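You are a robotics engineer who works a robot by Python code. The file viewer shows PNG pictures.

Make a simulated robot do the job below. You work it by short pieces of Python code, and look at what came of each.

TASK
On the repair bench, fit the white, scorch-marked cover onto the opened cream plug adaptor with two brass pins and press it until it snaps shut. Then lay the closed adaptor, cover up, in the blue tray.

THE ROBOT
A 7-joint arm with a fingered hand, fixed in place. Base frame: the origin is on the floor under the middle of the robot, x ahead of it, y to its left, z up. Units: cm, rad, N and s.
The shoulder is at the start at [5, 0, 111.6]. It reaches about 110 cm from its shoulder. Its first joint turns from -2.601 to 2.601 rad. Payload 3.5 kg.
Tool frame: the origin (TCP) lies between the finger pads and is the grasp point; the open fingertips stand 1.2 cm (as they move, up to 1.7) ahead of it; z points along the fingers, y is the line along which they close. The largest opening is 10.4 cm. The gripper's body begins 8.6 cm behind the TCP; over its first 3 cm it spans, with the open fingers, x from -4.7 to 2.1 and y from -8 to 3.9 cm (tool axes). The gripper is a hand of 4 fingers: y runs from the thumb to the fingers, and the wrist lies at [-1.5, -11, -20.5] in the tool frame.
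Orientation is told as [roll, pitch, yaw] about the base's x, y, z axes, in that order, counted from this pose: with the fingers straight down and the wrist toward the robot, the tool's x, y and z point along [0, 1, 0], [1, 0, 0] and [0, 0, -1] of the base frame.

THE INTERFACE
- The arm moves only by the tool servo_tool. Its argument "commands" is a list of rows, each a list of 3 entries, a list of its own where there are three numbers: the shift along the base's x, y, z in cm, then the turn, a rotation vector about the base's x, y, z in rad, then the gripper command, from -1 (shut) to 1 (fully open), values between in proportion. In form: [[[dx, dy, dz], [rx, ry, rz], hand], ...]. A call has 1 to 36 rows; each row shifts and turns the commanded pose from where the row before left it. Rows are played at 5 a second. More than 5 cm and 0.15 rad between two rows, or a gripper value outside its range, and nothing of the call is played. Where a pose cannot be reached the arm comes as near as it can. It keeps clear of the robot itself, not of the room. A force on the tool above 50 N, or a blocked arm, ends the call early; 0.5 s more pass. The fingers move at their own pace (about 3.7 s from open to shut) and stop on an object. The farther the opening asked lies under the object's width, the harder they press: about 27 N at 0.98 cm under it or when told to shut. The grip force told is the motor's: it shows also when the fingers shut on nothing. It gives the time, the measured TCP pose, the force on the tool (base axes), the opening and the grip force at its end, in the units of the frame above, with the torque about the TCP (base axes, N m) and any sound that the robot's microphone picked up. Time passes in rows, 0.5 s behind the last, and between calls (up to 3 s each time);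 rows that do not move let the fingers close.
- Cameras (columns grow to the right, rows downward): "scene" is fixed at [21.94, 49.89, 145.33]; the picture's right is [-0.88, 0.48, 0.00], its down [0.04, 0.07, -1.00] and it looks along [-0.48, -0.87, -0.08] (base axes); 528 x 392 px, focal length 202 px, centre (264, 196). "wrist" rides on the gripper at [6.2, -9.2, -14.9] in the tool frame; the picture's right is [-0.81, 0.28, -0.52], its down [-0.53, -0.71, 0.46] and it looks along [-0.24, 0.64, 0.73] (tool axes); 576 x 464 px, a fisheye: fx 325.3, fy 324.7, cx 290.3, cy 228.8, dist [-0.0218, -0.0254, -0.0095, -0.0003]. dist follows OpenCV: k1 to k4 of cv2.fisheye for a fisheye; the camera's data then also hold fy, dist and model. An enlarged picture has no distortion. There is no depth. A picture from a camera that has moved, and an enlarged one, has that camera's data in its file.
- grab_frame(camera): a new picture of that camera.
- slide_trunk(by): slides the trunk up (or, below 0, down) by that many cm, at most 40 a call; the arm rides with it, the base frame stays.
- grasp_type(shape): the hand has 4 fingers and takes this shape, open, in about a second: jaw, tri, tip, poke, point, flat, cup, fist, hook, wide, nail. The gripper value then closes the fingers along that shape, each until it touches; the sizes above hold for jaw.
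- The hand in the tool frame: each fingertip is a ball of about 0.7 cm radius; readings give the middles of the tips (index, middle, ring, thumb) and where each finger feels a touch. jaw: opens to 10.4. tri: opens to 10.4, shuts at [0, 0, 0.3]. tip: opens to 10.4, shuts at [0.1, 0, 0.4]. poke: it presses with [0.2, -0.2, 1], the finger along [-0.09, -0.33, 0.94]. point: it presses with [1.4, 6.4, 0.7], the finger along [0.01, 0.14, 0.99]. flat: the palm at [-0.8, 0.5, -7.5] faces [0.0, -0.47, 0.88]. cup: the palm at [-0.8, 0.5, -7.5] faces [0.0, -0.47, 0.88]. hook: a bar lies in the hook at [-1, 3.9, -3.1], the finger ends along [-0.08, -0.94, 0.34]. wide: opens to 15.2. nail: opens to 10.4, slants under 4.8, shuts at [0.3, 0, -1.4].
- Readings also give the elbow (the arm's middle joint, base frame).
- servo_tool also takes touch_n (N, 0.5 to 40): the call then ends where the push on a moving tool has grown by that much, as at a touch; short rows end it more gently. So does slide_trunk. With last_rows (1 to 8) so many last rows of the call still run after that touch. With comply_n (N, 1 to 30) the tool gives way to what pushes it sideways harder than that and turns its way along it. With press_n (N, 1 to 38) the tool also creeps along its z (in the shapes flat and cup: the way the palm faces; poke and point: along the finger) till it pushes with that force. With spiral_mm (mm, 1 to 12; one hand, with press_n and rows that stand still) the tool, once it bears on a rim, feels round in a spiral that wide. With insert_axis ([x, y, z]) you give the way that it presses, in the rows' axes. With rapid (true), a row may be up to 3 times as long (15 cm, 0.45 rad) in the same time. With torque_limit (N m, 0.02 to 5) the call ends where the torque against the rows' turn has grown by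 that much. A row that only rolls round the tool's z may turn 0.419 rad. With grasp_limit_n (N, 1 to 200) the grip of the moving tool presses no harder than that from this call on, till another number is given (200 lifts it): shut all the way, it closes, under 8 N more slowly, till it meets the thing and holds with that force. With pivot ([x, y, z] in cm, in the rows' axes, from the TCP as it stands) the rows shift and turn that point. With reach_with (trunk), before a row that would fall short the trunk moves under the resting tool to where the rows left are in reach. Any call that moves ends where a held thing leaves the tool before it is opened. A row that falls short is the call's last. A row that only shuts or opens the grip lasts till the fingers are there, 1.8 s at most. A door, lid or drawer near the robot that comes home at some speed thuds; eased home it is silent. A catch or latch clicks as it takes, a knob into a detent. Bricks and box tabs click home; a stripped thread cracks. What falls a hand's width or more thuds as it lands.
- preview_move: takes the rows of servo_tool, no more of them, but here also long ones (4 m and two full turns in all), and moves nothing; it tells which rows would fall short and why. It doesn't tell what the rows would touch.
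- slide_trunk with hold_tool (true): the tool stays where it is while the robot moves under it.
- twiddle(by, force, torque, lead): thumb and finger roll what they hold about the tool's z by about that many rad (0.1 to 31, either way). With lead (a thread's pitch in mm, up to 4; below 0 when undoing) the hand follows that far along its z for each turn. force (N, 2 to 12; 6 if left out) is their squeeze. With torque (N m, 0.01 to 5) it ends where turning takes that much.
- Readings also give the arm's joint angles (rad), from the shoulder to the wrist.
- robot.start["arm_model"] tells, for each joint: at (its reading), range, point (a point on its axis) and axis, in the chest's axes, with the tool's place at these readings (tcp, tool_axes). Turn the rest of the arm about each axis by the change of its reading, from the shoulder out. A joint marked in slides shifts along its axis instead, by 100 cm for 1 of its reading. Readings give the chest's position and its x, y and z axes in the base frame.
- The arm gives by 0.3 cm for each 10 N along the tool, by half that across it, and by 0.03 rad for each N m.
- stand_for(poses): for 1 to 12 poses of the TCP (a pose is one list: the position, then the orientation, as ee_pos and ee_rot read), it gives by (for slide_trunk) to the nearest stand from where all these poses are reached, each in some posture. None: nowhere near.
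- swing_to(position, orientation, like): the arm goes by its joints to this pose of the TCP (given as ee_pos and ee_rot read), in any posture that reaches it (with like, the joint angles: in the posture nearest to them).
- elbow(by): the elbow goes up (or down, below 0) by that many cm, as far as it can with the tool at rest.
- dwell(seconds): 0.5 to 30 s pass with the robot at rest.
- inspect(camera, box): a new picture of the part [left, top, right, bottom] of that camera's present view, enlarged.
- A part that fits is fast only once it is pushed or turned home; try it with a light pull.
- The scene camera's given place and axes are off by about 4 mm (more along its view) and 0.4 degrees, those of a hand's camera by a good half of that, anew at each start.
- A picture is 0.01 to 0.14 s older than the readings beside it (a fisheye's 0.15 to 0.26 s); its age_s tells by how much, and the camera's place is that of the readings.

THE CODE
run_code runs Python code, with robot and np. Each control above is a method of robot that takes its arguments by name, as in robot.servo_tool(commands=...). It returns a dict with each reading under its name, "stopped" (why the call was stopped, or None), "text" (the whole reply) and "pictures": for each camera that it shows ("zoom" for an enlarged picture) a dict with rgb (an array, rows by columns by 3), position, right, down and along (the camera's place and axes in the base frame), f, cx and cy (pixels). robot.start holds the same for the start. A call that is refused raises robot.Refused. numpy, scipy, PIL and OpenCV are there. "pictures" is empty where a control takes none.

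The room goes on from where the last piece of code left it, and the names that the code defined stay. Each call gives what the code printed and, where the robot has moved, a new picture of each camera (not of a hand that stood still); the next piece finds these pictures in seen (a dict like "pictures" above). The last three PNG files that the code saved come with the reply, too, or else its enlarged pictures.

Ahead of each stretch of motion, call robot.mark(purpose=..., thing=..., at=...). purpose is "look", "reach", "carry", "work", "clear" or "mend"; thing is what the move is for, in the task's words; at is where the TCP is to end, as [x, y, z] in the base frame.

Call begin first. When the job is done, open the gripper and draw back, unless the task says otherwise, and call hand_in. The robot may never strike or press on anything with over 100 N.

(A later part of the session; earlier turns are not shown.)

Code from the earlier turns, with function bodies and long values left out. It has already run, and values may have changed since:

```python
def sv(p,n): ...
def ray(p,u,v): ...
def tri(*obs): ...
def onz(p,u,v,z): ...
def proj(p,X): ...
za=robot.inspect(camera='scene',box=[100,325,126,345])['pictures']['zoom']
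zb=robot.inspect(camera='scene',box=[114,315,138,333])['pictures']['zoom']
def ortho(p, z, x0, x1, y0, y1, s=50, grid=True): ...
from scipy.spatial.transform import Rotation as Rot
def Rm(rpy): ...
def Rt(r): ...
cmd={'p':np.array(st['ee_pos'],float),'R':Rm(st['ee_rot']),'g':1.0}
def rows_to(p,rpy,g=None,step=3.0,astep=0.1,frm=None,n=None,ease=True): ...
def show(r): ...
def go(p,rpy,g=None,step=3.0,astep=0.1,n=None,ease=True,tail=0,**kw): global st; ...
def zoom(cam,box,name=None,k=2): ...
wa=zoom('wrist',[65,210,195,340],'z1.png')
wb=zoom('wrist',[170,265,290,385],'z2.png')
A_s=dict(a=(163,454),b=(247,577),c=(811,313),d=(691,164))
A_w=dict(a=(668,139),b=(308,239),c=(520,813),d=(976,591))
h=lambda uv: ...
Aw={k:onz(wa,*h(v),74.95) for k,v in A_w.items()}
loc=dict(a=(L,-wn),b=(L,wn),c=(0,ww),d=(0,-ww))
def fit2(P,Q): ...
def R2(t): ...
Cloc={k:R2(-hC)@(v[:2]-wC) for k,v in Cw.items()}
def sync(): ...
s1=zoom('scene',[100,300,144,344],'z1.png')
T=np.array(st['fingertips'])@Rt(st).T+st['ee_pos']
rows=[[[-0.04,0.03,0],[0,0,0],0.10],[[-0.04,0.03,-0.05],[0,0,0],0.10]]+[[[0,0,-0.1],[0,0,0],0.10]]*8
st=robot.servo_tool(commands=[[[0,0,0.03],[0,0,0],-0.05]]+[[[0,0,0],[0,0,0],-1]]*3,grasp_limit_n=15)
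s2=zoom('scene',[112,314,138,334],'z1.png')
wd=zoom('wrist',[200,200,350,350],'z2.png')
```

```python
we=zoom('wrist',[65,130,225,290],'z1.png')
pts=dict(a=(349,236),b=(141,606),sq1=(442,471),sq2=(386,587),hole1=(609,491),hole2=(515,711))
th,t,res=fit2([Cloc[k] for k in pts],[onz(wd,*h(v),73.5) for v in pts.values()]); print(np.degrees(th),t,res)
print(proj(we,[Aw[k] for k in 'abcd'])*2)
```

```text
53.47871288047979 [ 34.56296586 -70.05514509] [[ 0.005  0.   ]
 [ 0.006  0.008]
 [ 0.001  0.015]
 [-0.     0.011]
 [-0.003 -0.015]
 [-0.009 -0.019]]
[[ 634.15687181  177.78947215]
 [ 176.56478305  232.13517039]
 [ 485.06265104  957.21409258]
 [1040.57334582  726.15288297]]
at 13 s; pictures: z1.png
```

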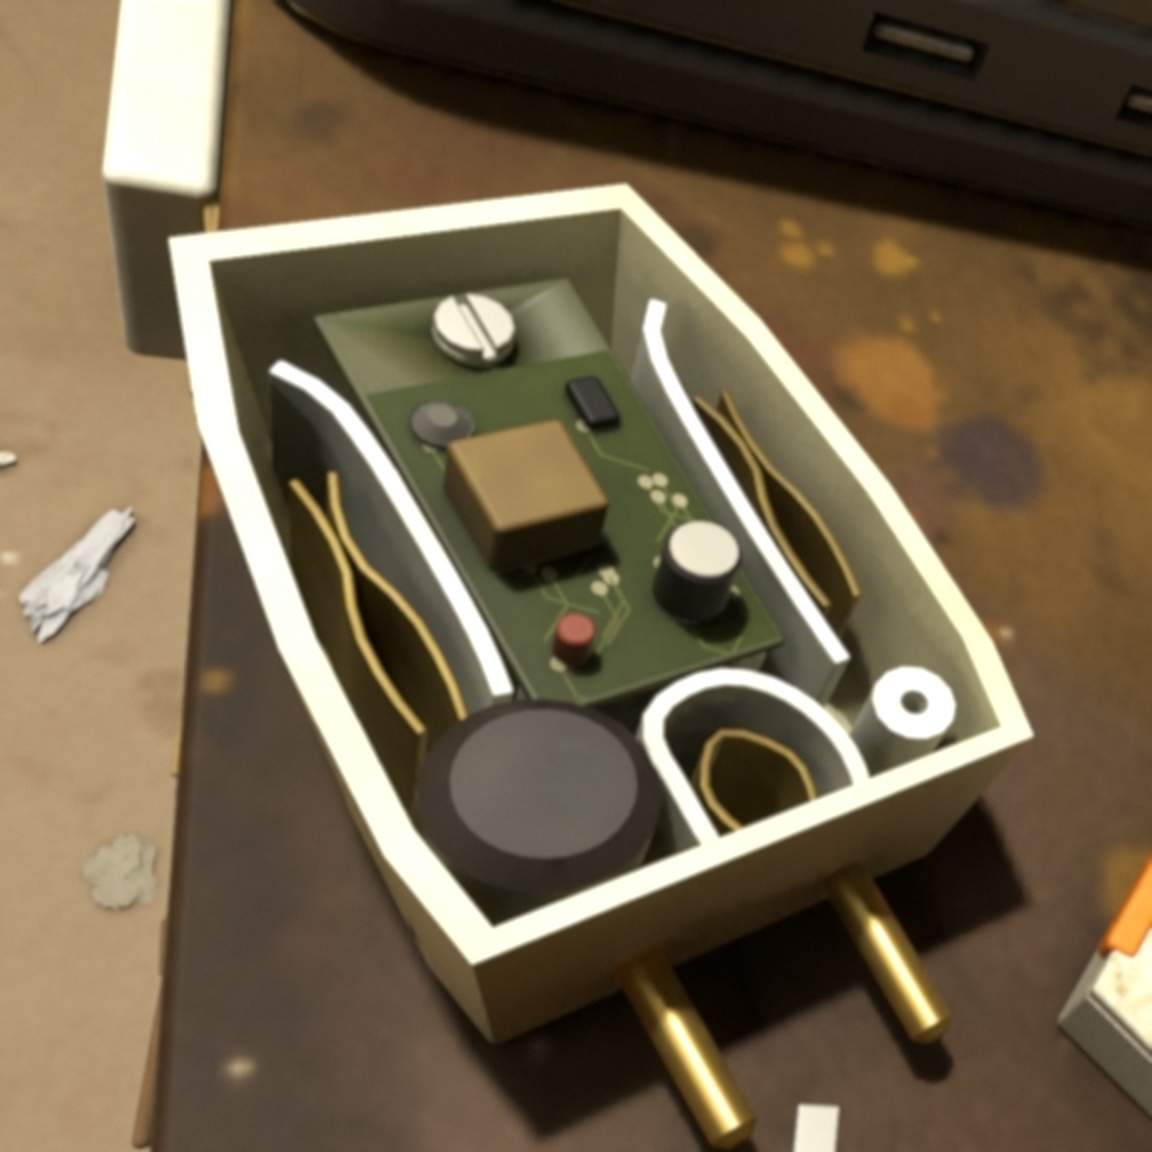

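```python
from scipy.optimize import least_squares
A_e=dict(a=(627,183),b=(168,238),c=(474,965),d=(1033,735))
thA,tA,res=fit2([loc[k] for k in A_e],[onz(we,*h(v),74.97) for v in A_e.values()]); print(np.degrees(thA),tA,res)
def pnp(obs,x0):
    # obs: (picture, local 3d point, pixel)
    def f(x):
        R=Rm(x[3:]); return np.concatenate([proj(p,R@np.array(P)+x[:3])[0]-np.array(h(uv)) for p,P,uv in obs])
    s=least_squares(f,x0); return s.x,np.abs(s.fun).max()
xA,e=pnp([(we,(*loc[k],0),v) for k,v in A_e.items()],[*tA,75,0,0,thA]); print(xA.round(3),e)
xC,e=pnp([(wd,(*Cloc[k],0),v) for k,v in pts.items()],[*t,73.5,0,0,th]); print(xC.round(3),e)
dth=thA-th; p0=np.array(st['ee_pos'])
Pt=tA+R2(dth)@(p0[:2]-t); yawT=st['ee_rot'][2]+dth; print(Pt,yawT)
```

```text
23.48071543811136 [ 37.99422702 -60.79119868] [[ 0.003 -0.004]
 [ 0.012  0.025]
 [-0.005  0.011]
 [-0.01  -0.032]]
[ 3.8065e+01 -6.0813e+01  7.4820e+01 -7.0000e-03 -1.0000e-02  4.1100e-01] 0.22939191056116215
[ 3.4607e+01 -7.0117e+01  7.3377e+01 -9.0000e-03 -6.0000e-03  9.3600e-01] 0.9186331121050273
[ 40.43278429 -59.9414252 ] -1.1365638243741671
at 13 s; pictures: none, as the robot has not moved
```

```python
def path(wps,g=None,**kw):
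    # wps: list of (pos, yaw), one row each
    global st
    rows=[];p=cmd['p'];R=cmd['R']
    for i,(q,y) in enumerate(wps):
        q=np.array(q,float);Rn=Rm([0,0,y] if np.isscalar(y) else y)
        gi=cmd['g'] if g is None else (g if np.isscalar(g) else g[i])
        rows.append([(q-p).tolist(),Rot.from_matrix(Rn@R.T).as_rotvec().tolist(),float(gi)]);p=q;R=Rn
    st=robot.servo_tool(commands=rows,**kw); print(st['text'])
    cmd.update(p=p,R=R,g=rows[-1][2])
    if st['stopped']: sync()
    return st
robot.mark(purpose='carry',thing='white, scorch-marked cover',at=[Pt[0],Pt[1],75.65])
ss=[0,0,0,0,0.02,0.08,0.2,0.35,0.5,0.65,0.8,0.92,0.98,1,1]
zs=[0.3,0.9,1.8,2.7,3.5,4.1,4.5,4.7,4.7,4.6,4.4,4.1,3.8,3.5,3.4]
path([([*(p0[:2]+(Pt-p0[:2])*s),p0[2]+z],st['ee_rot'][2]+dth*s) for s,z in zip(ss,zs)])
s3=zoom('scene',[98,320,130,344],'z1.png'); wf=zoom('wrist',[190,200,350,360],'z2.png')
```

```text
t: 16.6
ee_pos: [40.46, -59.84, 76.57]
ee_rot: [0.008, -0.002, -1.132]
ft_force: [0.5, 0.0, -0.4]
wrist_torque: [0.01, 0.02, 0.01]
grip_width: 4.34
finger_force: 14.8
shape: tri
fingertips: [[0.83, 2.94, 0.34], [-0.92, 3.03, 0.38], [-2.49, -0.39, -6.62], [-0.02, -3.01, 0.32]]
touch: [[0.83, 2.49, 0.44], [-0.87, 2.54, 0.42], -, [-0.06, -2.47, 0.28]]
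joint angles: [1.045, 1.33, 0.099, 0.103, -0.077, -0.684, 0.133]
elbow: [29.49, -42.05, 99.58]
joints allow a turn about the tool's z of: [2.618, -2.967]
trunk travel left (down, up): [-60.1, 10.9]
chest position: [-0.05, -0.01, 111.52]
chest axes: [[1.0, 0.0, 0.0007], [0.0, 1.0, 0.0004], [-0.0007, -0.0004, 1.0]]
at 17 s; pictures: scene, wrist, z1.png, z2.png
```

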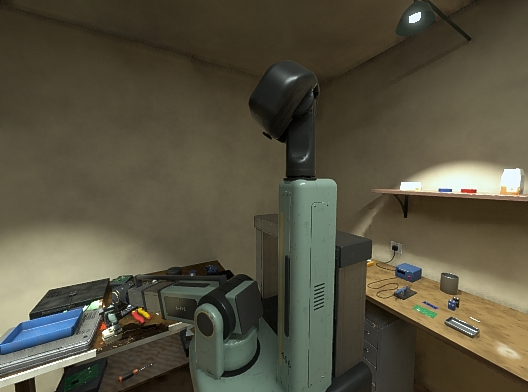

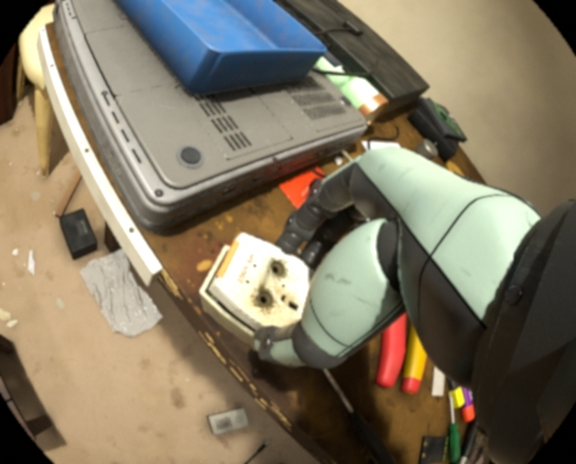

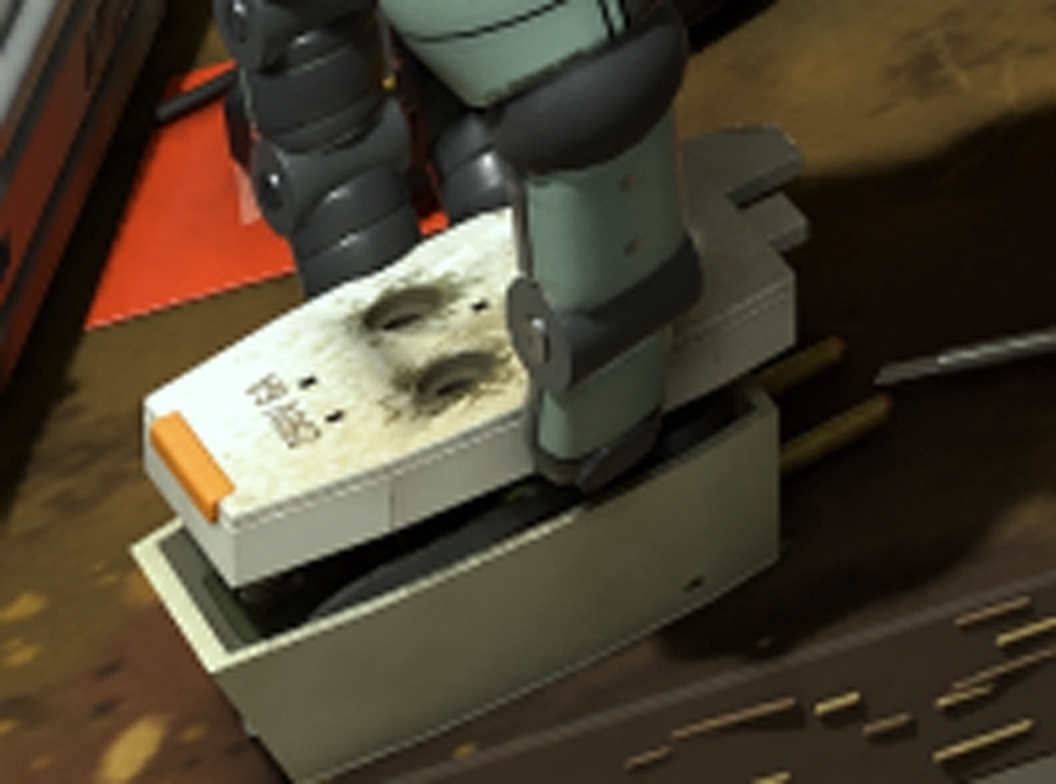

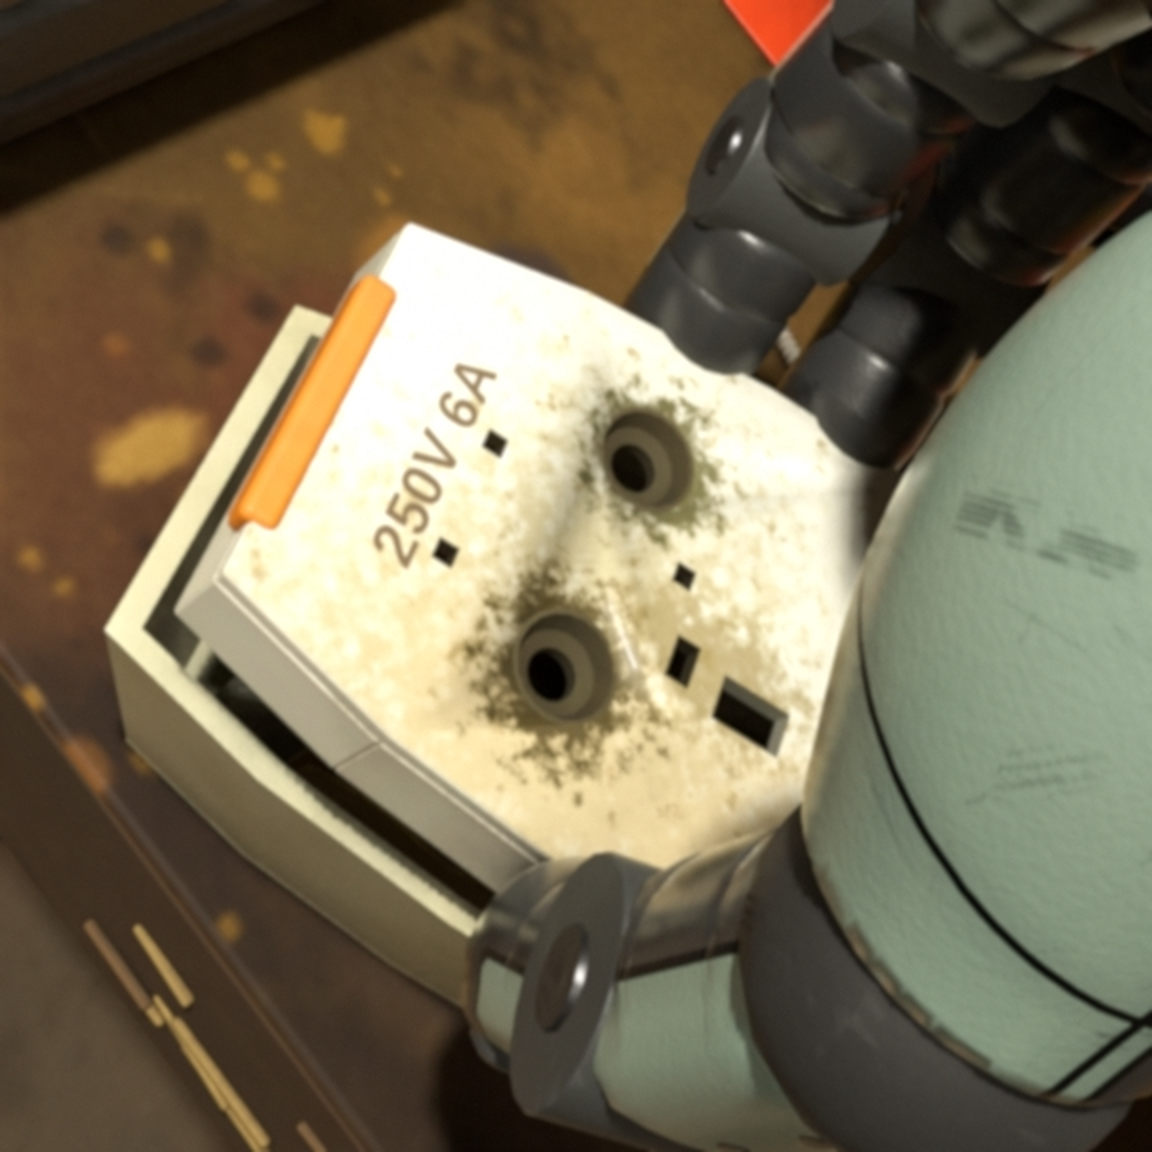

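```python
TH=1.0
def LC(k):
    if k.endswith('_'): return (*loc[k[:-1]],-TH)
    if k in loc: return (*loc[k],0)
    return (*Cloc[k],0)
vloc=R2(-thA)@(onz(we,*h((201,432)),74.97)[:2]-tA); loc['v']=tuple(vloc); print(vloc)
def rel(S,W,As,Aw_,Cs,Cw_):
    def f(x):
        RA=Rm([0,0,x[3]]);tA_=x[:3];RC=Rm(x[7:10]);tC=x[4:7];off=x[10:12];r=[]
        dR=Rm([x[12],x[13],x[14]]);c=np.array([41,-60,75.])
        w=lambda X: proj(W,dR@(X-c)+c)[0]
        for k,v in As.items(): r+=list((proj(S,RA@np.array((*loc[k],0))+tA_)[0]+off-h(v))*0.7)
        for k,v in Aw_.items(): r+=list(w(RA@np.array((*loc[k],0))+tA_)-h(v))
        def P(k):
            q=np.array(LC(k)); q[2]*=x[15]; return RC@q+tC
        for k,v in Cs.items(): r+=list((proj(S,P(k))[0]+off-h(v))*0.7)
        for k,v in Cw_.items(): r+=list(w(P(k))-h(v))
        r+=list(off*0.05)+list(x[12:15]*100)+[(x[15]-1)*5]
        return np.array(r)
    s=least_squares(f,[38,-60.8,75,0.41,38,-60.8,77,0,0,0.41,0,0,0,0,0,1]);x=s.x
    print('res',np.abs(s.fun).max().round(2),'A',x[:4].round(3),'C',x[4:10].round(3),'aux',x[10:].round(3))
    RA=Rm([0,0,x[3]]);RC=Rm(x[7:10])
    for k in 'abcd': print(k,(RA.T@(RC@np.array((*loc[k],-x[15]))+x[4:7]-x[:3])-np.array((*loc[k],0))).round(2))
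    d=RA@[3,0,0]+x[:3]-(RC@[3,0,-x[15]]+x[4:7]); rv=Rot.from_matrix(RA@RC.T).as_rotvec()
    print('move',d.round(3),'turn',rv.round(4)); return d,rv
d,rv=rel(s3,wf,dict(a=(132,546),b=(217,672),c=(779,405)),dict(a=(297,305),b=(104,629),v=(263,783)),
 dict(a=(145,400),b=(231,522),b_=(232,590),c=(795,274),c_=(795,341),sq1=(307,381),sq2=(334,415),hole1=(404,309),hole2=(456,378),v_=(392,529)),
 dict(a=(410,223),b=(218,574),b_=(174,612),sq1=(495,443),sq2=(446,552),hole1=(648,461),hole2=(565,666),v_=(333,768),v=(381,741)))
```

```text
[4.71328106 2.25770757]
res 5.02 A [ 38.138 -60.776  74.767   0.412] C [ 3.7909e+01 -6.0965e+01  7.6625e+01 -2.7000e-02 -2.9000e-02  4.2600e-01] aux [ 8.7350e+00 -1.0422e+01 -1.4000e-02 -1.0000e-02 -1.0000e-02  1.0370e+00]
a [-0.23 -0.02  1.06]
b [-0.28 -0.02  0.96]
c [-0.29 -0.11  0.76]
d [-0.22 -0.11  0.89]
move [ 0.207  0.165 -0.91 ] turn [ 0.0126  0.0377 -0.0131]
at 17 s; pictures: none, as the robot has not moved
```

```python
wg=zoom('wrist',[200,200,350,350],'z1.png')
s4=zoom('scene',[100,328,114,342],'z2.png')
s5=zoom('scene',[112,323,126,337],'z3.png')
print(wg['position'],wf['position'])
```

```text
[ 41.98 -49.01  91.73] [ 41.98 -49.01  91.73]
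at 17 s; pictures: z1.png, z2.png, z3.png
```

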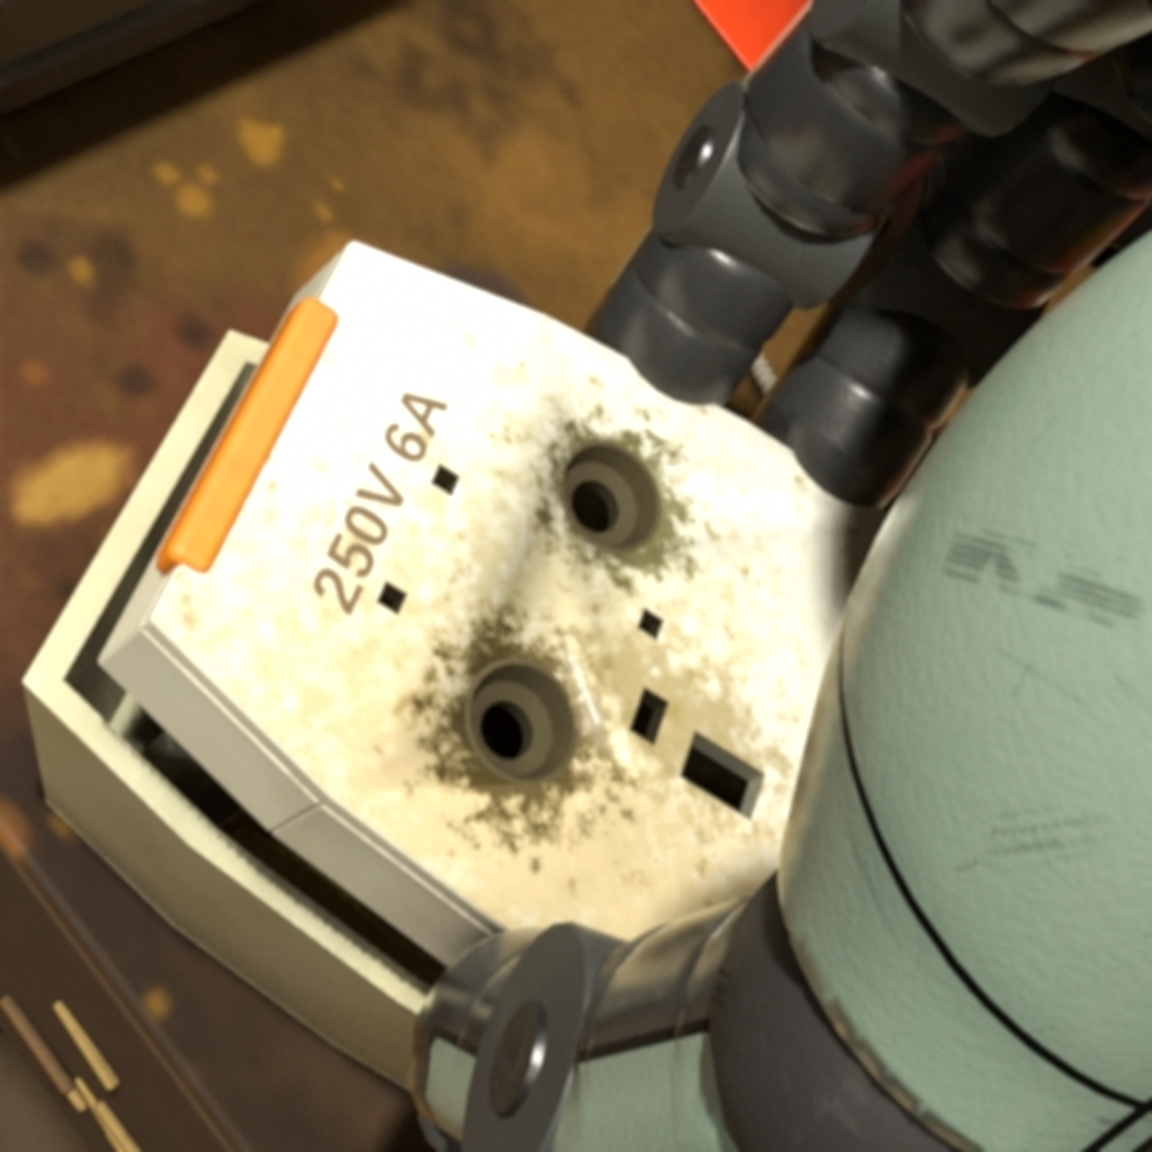

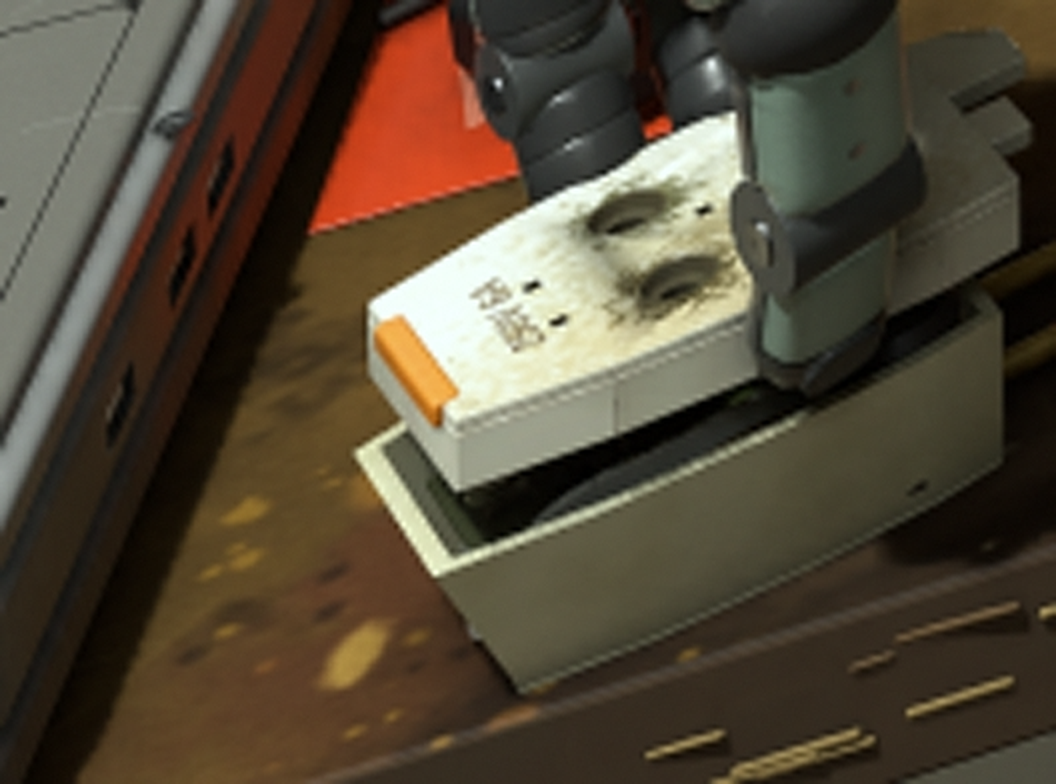

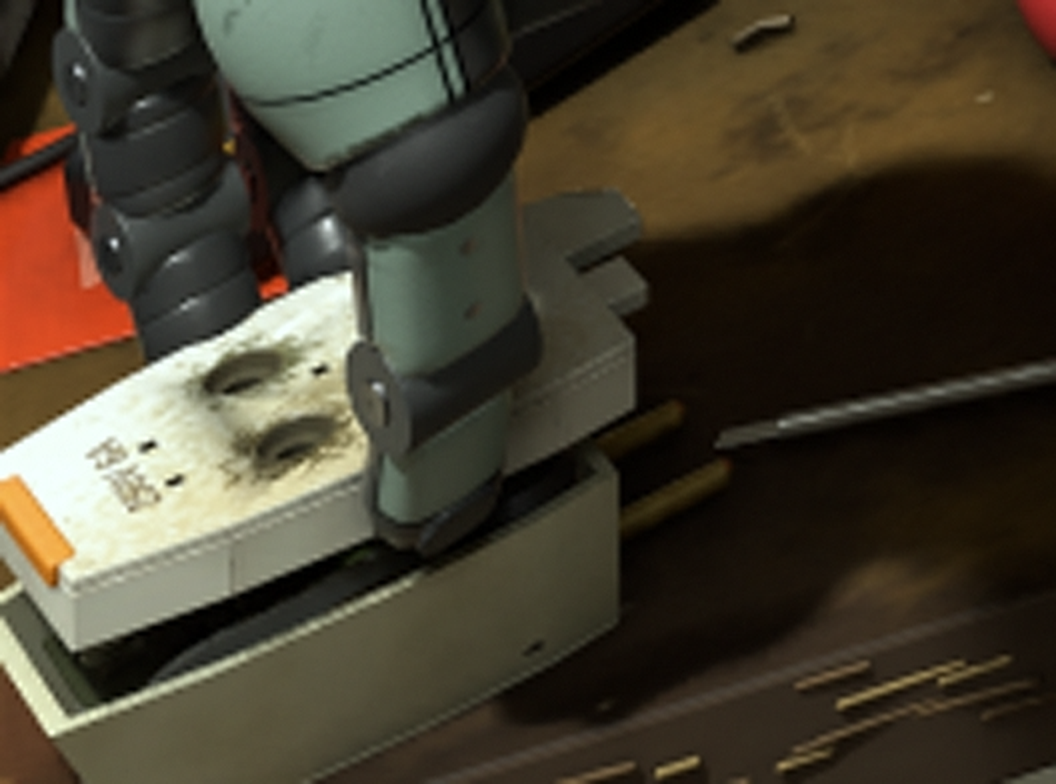

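```python
# bundle: scene camera fixed, wrist views each with a small free pose, shapes free
views={'w1':[wa,wb],'w2':[we,wd],'w3':[wf,wg]}
OBS=[]
def add(obj,pose,view,pic,d):
    for k,v in d.items(): OBS.append((obj,pose,view,pic,k,v))
add('A','A',None,za,A_s); add('A','A',None,za,dict(c_=(809,465)))
add('A','A','w1',wa,A_w); add('A','A','w1',wa,dict(c_=(544,843)))
add('A','A','w2',we,A_e); add('A','A','w2',we,dict(c_=(496,1043)))
add('C','C0',None,zb,dict(a=(240,504),b=(457,521),c=(809,231),d=(531,212),hole1=(427,378),hole2=(553,387),b_=(463,585),sq1=(402,439),sq2=(467,443),sq3=(508,348)))
add('C','C0','w1',wb,dict(a=(392,160),b=(192,495),d=(963,429),hole1=(609,365),hole2=(510,562),b_=(168,521),sq1=(458,360),sq2=(402,464),sq3=(634,471)))
add('C','C1','w2',wd,dict(a=(349,236),b=(141,606),sq1=(442,471),sq2=(386,587),hole1=(609,491),hole2=(515,711),b_=(95,650),sq3=(648,616)))
add('C','C1',None,s2,dict(a=(274,500),b=(485,522),b_=(488,587),sq1=(433,438),sq2=(497,444),sq3=(545,349)))
add('A','A','w3',wg,dict(a=(231,329),b=(22,680))); add('A','A','w3',wf,dict(a=(297,305),b=(104,629)))
add('A','A',None,s3,dict(a=(132,546),b=(217,672),c=(779,405)))
add('A','A',None,s4,dict(a=(355,453),b=(440,577),c=(1002,311)))
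add('C','C2',None,s3,dict(a=(145,400),b=(231,522),b_=(232,590),c=(795,274),c_=(795,341),sq1=(307,381),sq2=(334,415),sq3=(479,306),a_=(146,468)))
add('C','C2',None,s4,dict(a=(368,304),b=(455,426),b_=(457,494),c=(1018,178),c_=(1018,247),sq1=(531,286),sq2=(558,321),sq3=(703,209)))
add('C','C2','w3',wf,dict(a=(410,223),b=(218,574),b_=(174,612),sq1=(495,443),sq2=(446,552),hole1=(648,461),hole2=(565,666),sq3=(684,576)))
add('C','C2','w3',wg,dict(a=(353,241),b=(146,620),b_=(98,662),sq1=(445,479),sq2=(391,598),hole1=(611,497),hole2=(520,721),sq3=(651,624)))
def bundle():
    poses=sorted({o[1] for o in OBS}); vs=sorted({o[2] for o in OBS if o[2]}); fs=['sq1','sq2','sq3','hole1','hole2']
    init={'A':[38,-60.8,75,0,0,.41],'C0':[34.7,-70.3,73.5,0,0,.96],'C1':[34.6,-70.1,73.5,0,0,.93]}
    x0=[6.5,1.81,2.4,2.5,1.03,0,0]+[5.02,-.41,5.02,.69,2.95,-.35,3.69,-1.11,3.71,1.0]
    for p in poses: x0+=init.get(p,[38,-60.8,76.5 if p[0]=='C' else 75,0,0,.41])
    x0+=[0]*6*len(vs)
    def un(x):
        P={p:x[17+6*i:23+6*i] for i,p in enumerate(poses)};o=17+6*len(poses)
        return P,{v:x[o+6*i:o+6+6*i] for i,v in enumerate(vs)}
    def pt(x,obj,k):
        if k in fs: i=7+2*fs.index(k); return np.array([x[i],x[i+1],0])
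        e=0 if obj=='A' else (x[6] if k.endswith('_') else x[5])
        q=dict(a=(x[0]+e,-x[1]-e),b=(x[0]+e,x[1]+e),c=(-e,x[2]+e),d=(-e,-x[2]-e))[k[0]]
        return np.array([*q,-(x[3] if obj=='A' else x[4]) if k.endswith('_') else 0])
    def f(x):
        P,V=un(x);r=[];RP={p:Rm(P[p][3:]) for p in P};RV={v:Rm(V[v][3:]) for v in V}
        for obj,po,vw,pic,k,uv in OBS:
            X=RP[po]@pt(x,obj,k)+P[po][:3]
            if vw: X=RV[vw]@(X-pic['position'])+pic['position']+V[vw][:3]
            r+=list(proj(pic,X)[0]-h(uv))
        for v in V: r+=list(V[v][:3]/0.4)+list(V[v][3:]/0.01)
        r+=list(P['A'][3:5]/0.01)+list((P['C0'][3:5]-P['A'][3:5])/0.005)
        return np.array(r)
    s=least_squares(f,x0,loss='soft_l1');x=s.x;P,V=un(x)
    e=np.abs(s.fun[:2*len(OBS)]).reshape(-1,2).max(1)
    print('shape',x[:7].round(3),'rms',np.sqrt((s.fun**2).mean()).round(2),[(o[1],o[2],o[4],round(a,1)) for o,a in zip(OBS,e) if a>1.2])
    return x,P,V,pt
def report(x,P,pt,c,a='A'):
    RA=Rm(P[a][3:]);RC=Rm(P[c][3:])
    for k in 'abcd': print(k,(RA.T@(RC@(pt(x,'A',k)-[0,0,x[4]])+P[c][:3]-P[a][:3])-pt(x,'A',k)).round(2))
    d=RA@[2.7,0,0]+P[a][:3]-(RC@[2.7,0,-x[4]]+P[c][:3]); rv=Rot.from_matrix(RA@RC.T).as_rotvec()
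    print('move',d.round(3),'turn',rv.round(4)); return d,rv
x,P,V,pt=bundle()
for k in P: print(k,P[k].round(3).tolist())
for k in V: print(k,V[k].round(3).tolist())
d,rv=report(x,P,pt,'C2')
```

```text
shape [ 6.458e+00  1.789e+00  2.381e+00  2.164e+00  1.024e+00 -1.000e-03
 -1.600e-02] rms 1.87 [('A', None, 'c_', np.float64(5.8)), ('A', 'w1', 'b', np.float64(1.2)), ('A', 'w1', 'c_', np.float64(14.9)), ('A', 'w2', 'c_', np.float64(18.6)), ('C0', None, 'd', np.float64(1.2)), ('C0', 'w1', 'b', np.float64(1.4)), ('A', None, 'b', np.float64(1.8)), ('A', None, 'c', np.float64(1.9)), ('A', None, 'b', np.float64(1.3)), ('C2', None, 'sq2', np.float64(1.7))]
A [37.957, -60.713, 75.015, -0.008, -0.002, 0.419]
C0 [34.639, -70.085, 73.585, -0.006, -0.001, 0.969]
C1 [34.495, -69.906, 73.648, -0.001, -0.001, 0.935]
C2 [37.729, -60.824, 76.929, -0.022, -0.029, 0.434]
w1 [-0.178, 0.118, -0.123, -0.01, -0.014, -0.007]
w2 [-0.091, 0.001, -0.221, -0.004, -0.015, -0.006]
w3 [0.152, 0.035, 0.012, 0.001, -0.01, -0.01]
a [-0.2   0.06  1.09]
b [-0.25  0.06  1.04]
c [-0.25 -0.04  0.86]
d [-0.19 -0.04  0.92]
move [ 0.209  0.083 -0.963] turn [ 0.0013  0.0302 -0.0144]
at 17 s; pictures: none, as the robot has not moved
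```

```python
OBS[:]=[o for o in OBS if not(o[0]=='A' and o[4]=='c_' and o[2])]
x,P,V,pt=bundle(); d,rv=report(x,P,pt,'C2')
dd=d+[0,0,0.35]
st=robot.servo_tool(commands=[[(dd/4).tolist(),(rv/4).tolist(),-1]]*4,pivot=[0,0,-1.1]); print(st['text']); sync()
s6=zoom('scene',[100,323,128,343],'z1.png'); wh=zoom('wrist',[190,210,330,350],'z2.png')
```

```text
shape [ 6.462e+00  1.796e+00  2.397e+00  2.348e+00  1.023e+00 -4.000e-03
 -1.900e-02] rms 0.63 [('A', None, 'c_', np.float64(5.7)), ('C0', None, 'd', np.float64(1.4)), ('C0', None, 'hole2', np.float64(1.3)), ('A', None, 'a', np.float64(1.4)), ('A', None, 'b', np.float64(2.0)), ('A', None, 'c', np.float64(1.5)), ('A', None, 'b', np.float64(1.5)), ('C2', None, 'sq2', np.float64(1.7))]
a [-0.2   0.07  1.1 ]
b [-0.25  0.07  1.04]
c [-0.26 -0.04  0.84]
d [-0.18 -0.03  0.93]
move [ 0.207  0.082 -0.964] turn [ 0.0057  0.0335 -0.0156]
t: 17.8
ee_pos: [40.73, -59.84, 75.86]
ee_rot: [-0.027, 0.016, -1.154]
ft_force: [-0.4, -0.8, -0.3]
wrist_torque: [0.0, -0.03, -0.01]
grip_width: 4.33
finger_force: 15.0
shape: tri
fingertips: [[0.83, 2.94, 0.34], [-0.92, 3.03, 0.38], [-2.49, -0.39, -6.62], [0.08, -2.95, 0.31]]
touch: [[0.74, 2.48, 0.39], [-0.9, 2.54, 0.35], -, [0.1, -2.54, 0.3]]
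joint angles: [1.026, 1.325, 0.101, 0.106, -0.148, -0.707, 0.201]
elbow: [30.15, -42.17, 99.06]
joints allow a turn about the tool's z of: [2.618, -2.793]
trunk travel left (down, up): [-60.1, 10.9]
chest position: [-0.04, -0.01, 111.52]
chest axes: [[1.0, 0.0, 0.0007], [0.0, 1.0, 0.0004], [-0.0007, -0.0004, 1.0]]
at 18 s; pictures: scene, wrist, z1.png, z2.png
```

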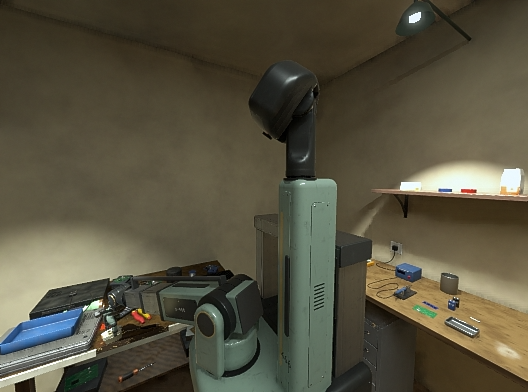

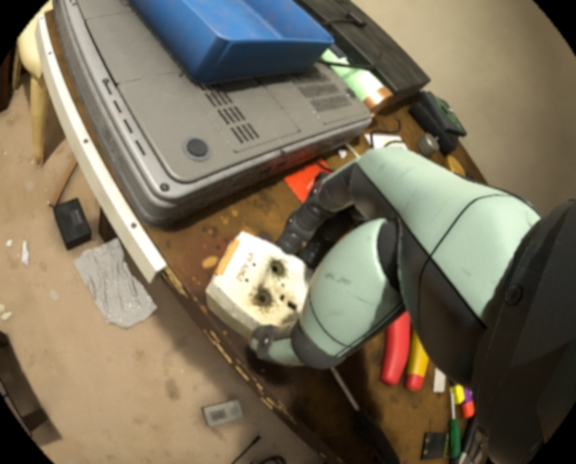

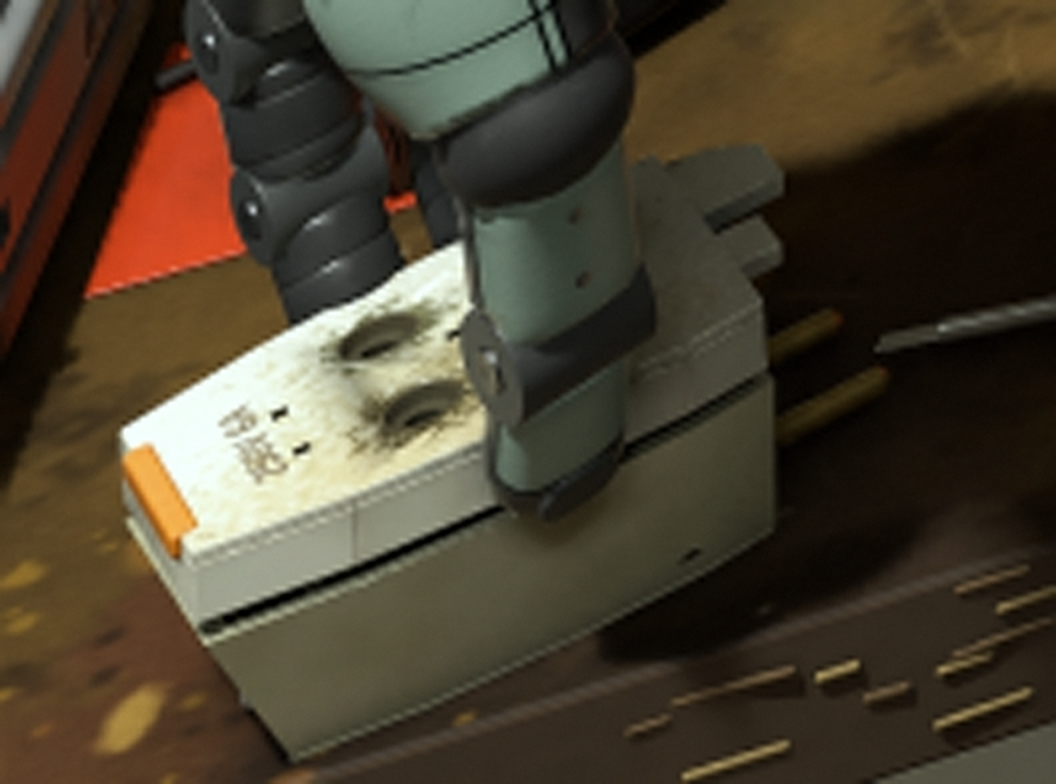

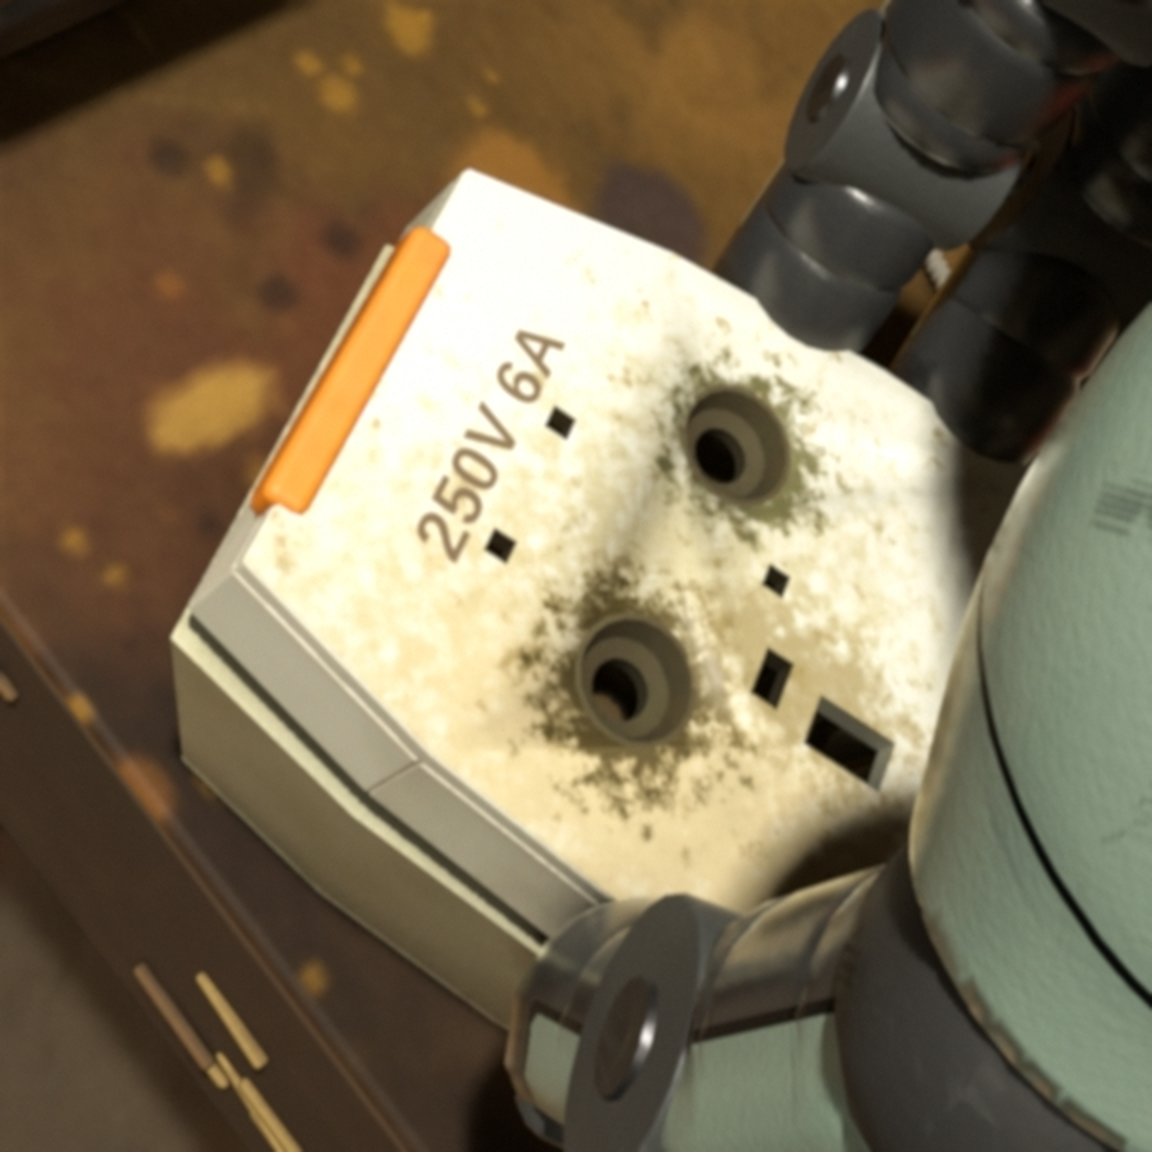

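```python
add('A','A','w4',wh,dict(a=(386,243),b=(171,637)))
add('A','A',None,s6,dict(a=(127,520),b=(211,646),c=(773,379)))
add('C','C3',None,s6,dict(a=(120,434),b=(198,556),b_=(200,624),c=(766,302),c_=(767,369),sq1=(280,413),sq2=(303,448)))
add('C','C3','w4',wh,dict(a=(468,168),b=(239,563),b_=(189,610),sq1=(560,422),sq2=(500,546),hole1=(738,446),hole2=(635,681),sq3=(776,581)))
x,P,V,pt=bundle(); d,rv=report(x,P,pt,'C3')
```

```text
shape [ 6.469e+00  1.798e+00  2.399e+00  2.335e+00  1.024e+00 -6.000e-03
 -2.400e-02] rms 0.73 [('A', None, 'b', np.float64(1.8)), ('A', None, 'c_', np.float64(5.3)), ('C0', None, 'd', np.float64(1.5)), ('C0', None, 'hole2', np.float64(1.3)), ('A', None, 'a', np.float64(1.8)), ('A', None, 'b', np.float64(2.8)), ('A', None, 'c', np.float64(1.9)), ('A', None, 'b', np.float64(2.3)), ('C2', None, 'sq2', np.float64(1.7)), ('A', 'w4', 'a', np.float64(2.0)), ('A', 'w4', 'b', np.float64(1.3)), ('A', None, 'a', np.float64(1.4)), ('A', None, 'b', np.float64(2.4)), ('A', None, 'c', np.float64(2.7)), ('C3', None, 'a', np.float64(1.7)), ('C3', None, 'sq2', np.float64(1.5)), ('C3', 'w4', 'b_', np.float64(1.3))]
a [ 0.   -0.12  0.21]
b [ 0.08 -0.12  0.21]
c [0.09 0.02 0.2 ]
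d [-0.01  0.02  0.2 ]
move [-0.052  0.017 -0.202] turn [-0.0015  0.0015  0.0222]
at 18 s; pictures: none, as the robot has not moved
```

```python
rows=[[[-0.03,0.02,0],[0,0,0.008],-1],[[-0.03,0.02,-0.03],[0,0,0.008],-1]]+[[[0,0,-0.06],[0,0,0],-1]]*8
st=robot.servo_tool(commands=rows,touch_n=3); print(st['text']); sync()
s6=zoom('scene',[100,323,128,343],'z1.png'); wh=zoom('wrist',[190,210,330,350],'z2.png')
```

```text
t: 20.3
ee_pos: [40.66, -59.83, 75.69]
ee_rot: [-0.023, 0.017, -1.138]
ft_force: [-0.2, 0.4, 0.1]
wrist_torque: [-0.03, 0.01, 0.01]
grip_width: 4.33
finger_force: 15.2
shape: tri
fingertips: [[0.83, 2.94, 0.34], [-0.92, 3.03, 0.38], [-2.49, -0.39, -6.62], [-0.03, -3.07, 0.22]]
touch: [[0.83, 2.43, 0.34], [-0.95, 2.61, 0.46], -, [0.05, -2.55, 0.31]]
joint angles: [1.031, 1.323, 0.101, 0.105, -0.127, -0.702, 0.169]
elbow: [30.27, -42.24, 99.05]
joints allow a turn about the tool's z of: [2.618, -2.793]
trunk travel left (down, up): [-60.1, 10.9]
chest position: [-0.05, -0.01, 111.52]
chest axes: [[1.0, 0.0, 0.0007], [0.0, 1.0, 0.0003], [-0.0007, -0.0003, 1.0]]
stopped in row 10: the force on the tool changed by as much as was asked; the commanded pose now lies on the row's line, as far along as the tool got
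at 20 s; pictures: scene, wrist, z1.png, z2.png
```

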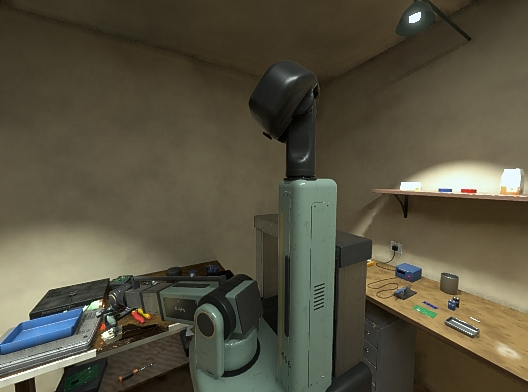

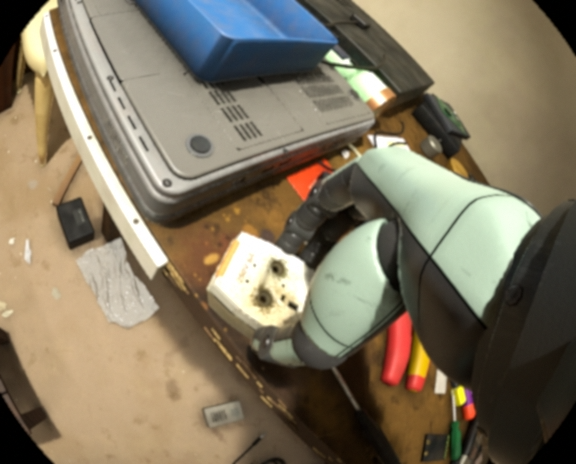

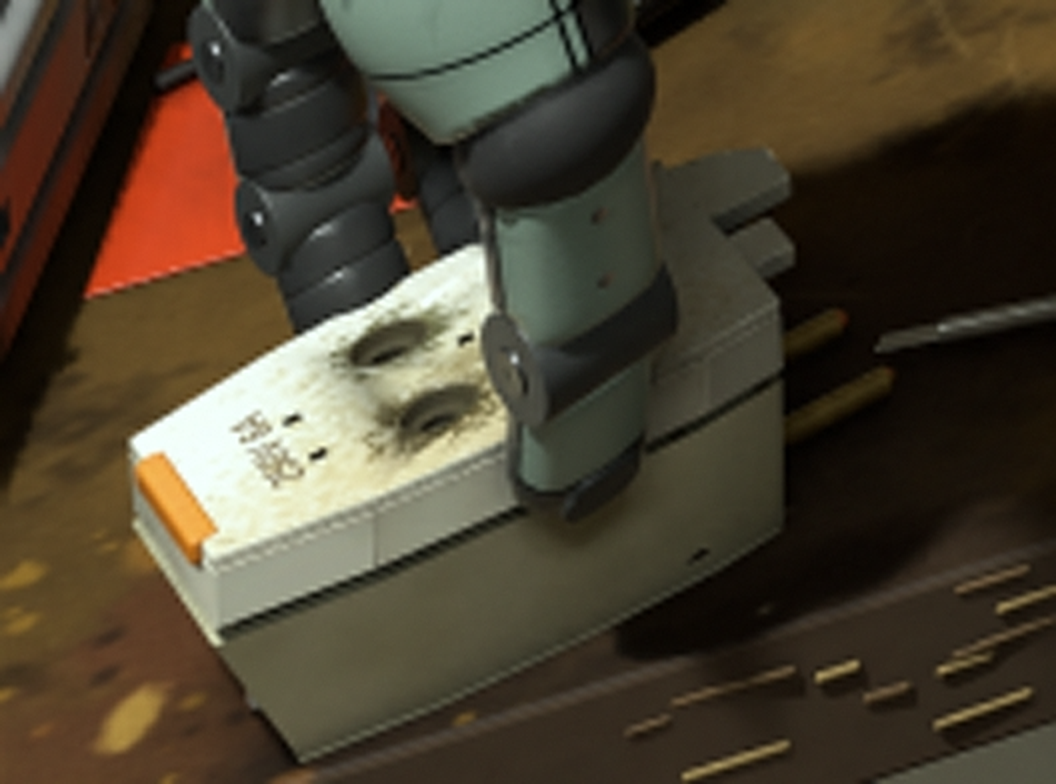

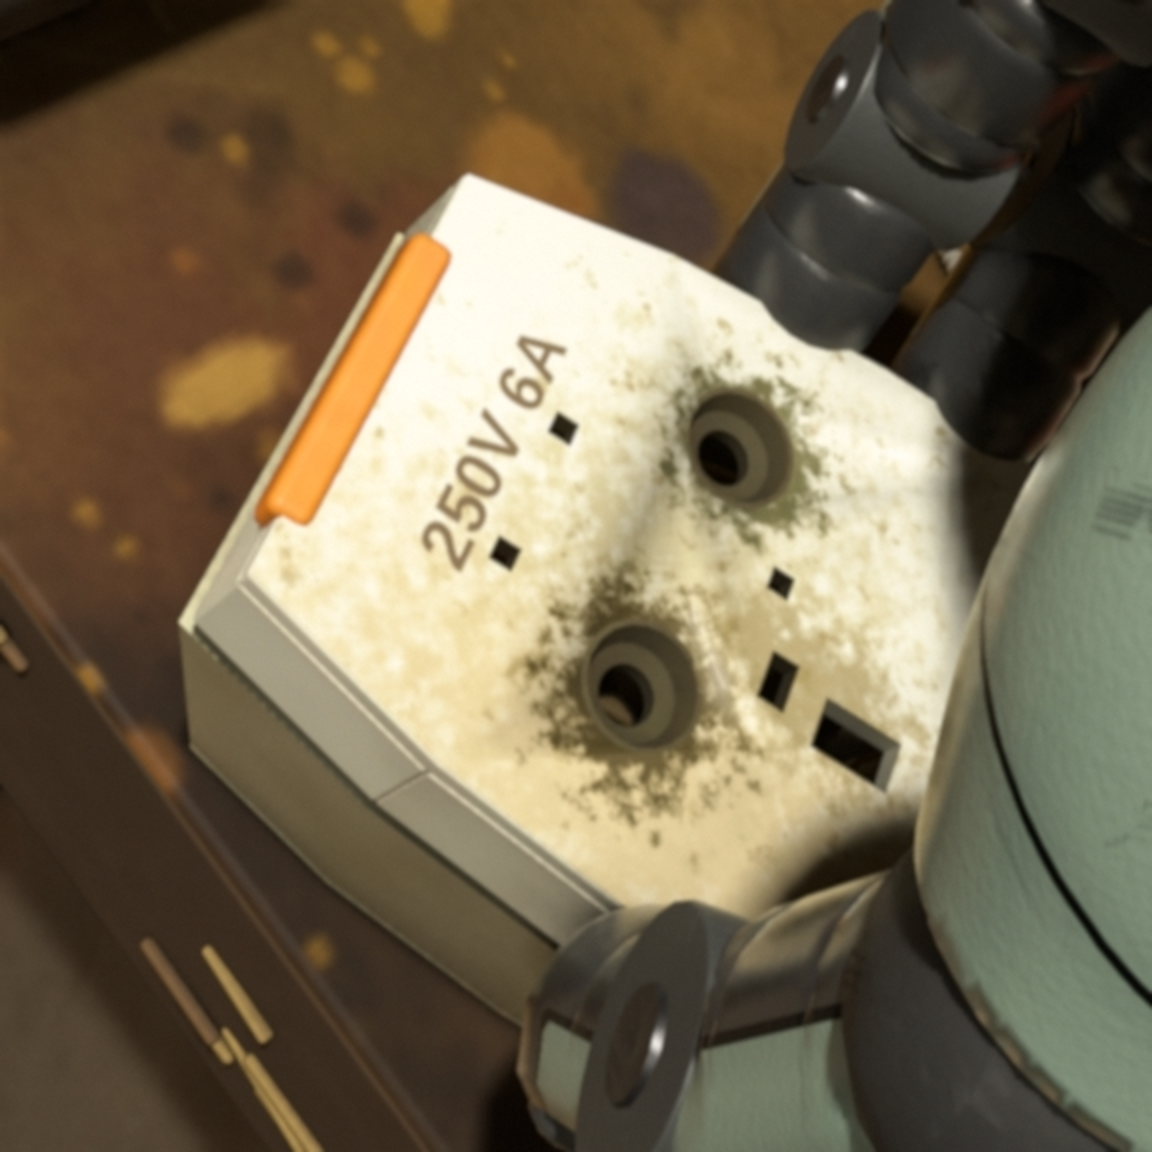

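```python
robot.mark(purpose='work',thing='white, scorch-marked cover',at=[40.66,-59.83,75.5])
rows=[[[0,0,0],[0,0,0],-1]]+[[[0,0,-0.1],[0,0,0],-1]]*11
st=robot.servo_tool(commands=rows,touch_n=28,grasp_limit_n=27); print(st['text']); sync()
s6=zoom('scene',[100,323,128,343],'z1.png'); wh=zoom('wrist',[190,210,330,350],'z2.png')
```

```text
t: 22.8
ee_pos: [40.57, -59.84, 75.47]
ee_rot: [-0.021, 0.009, -1.136]
ft_force: [1.2, 1.1, 18.4]
wrist_torque: [-0.06, -0.03, 0.06]
grip_width: 3.88
finger_force: 26.6
shape: tri
fingertips: [[0.92, 2.85, 0.41], [-0.9, 2.93, 0.27], [-2.49, -0.39, -6.62], [-0.03, -3.07, 0.22]]
touch: [[0.92, 2.38, 0.39], [-0.9, 2.47, 0.29], -, [0.0, -2.47, 0.3]]
joint angles: [1.031, 1.314, 0.103, 0.106, -0.127, -0.688, 0.169]
elbow: [30.32, -42.01, 98.52]
joints allow a turn about the tool's z of: [2.618, -2.967]
trunk travel left (down, up): [-60.1, 10.9]
chest position: [-0.11, 0.05, 111.67]
chest axes: [[1.0, 0.0, 0.0013], [0.0, 1.0, -0.0007], [-0.0013, 0.0007, 1.0]]
heard: snap
at 23 s; pictures: scene, wrist, z1.png, z2.png
```

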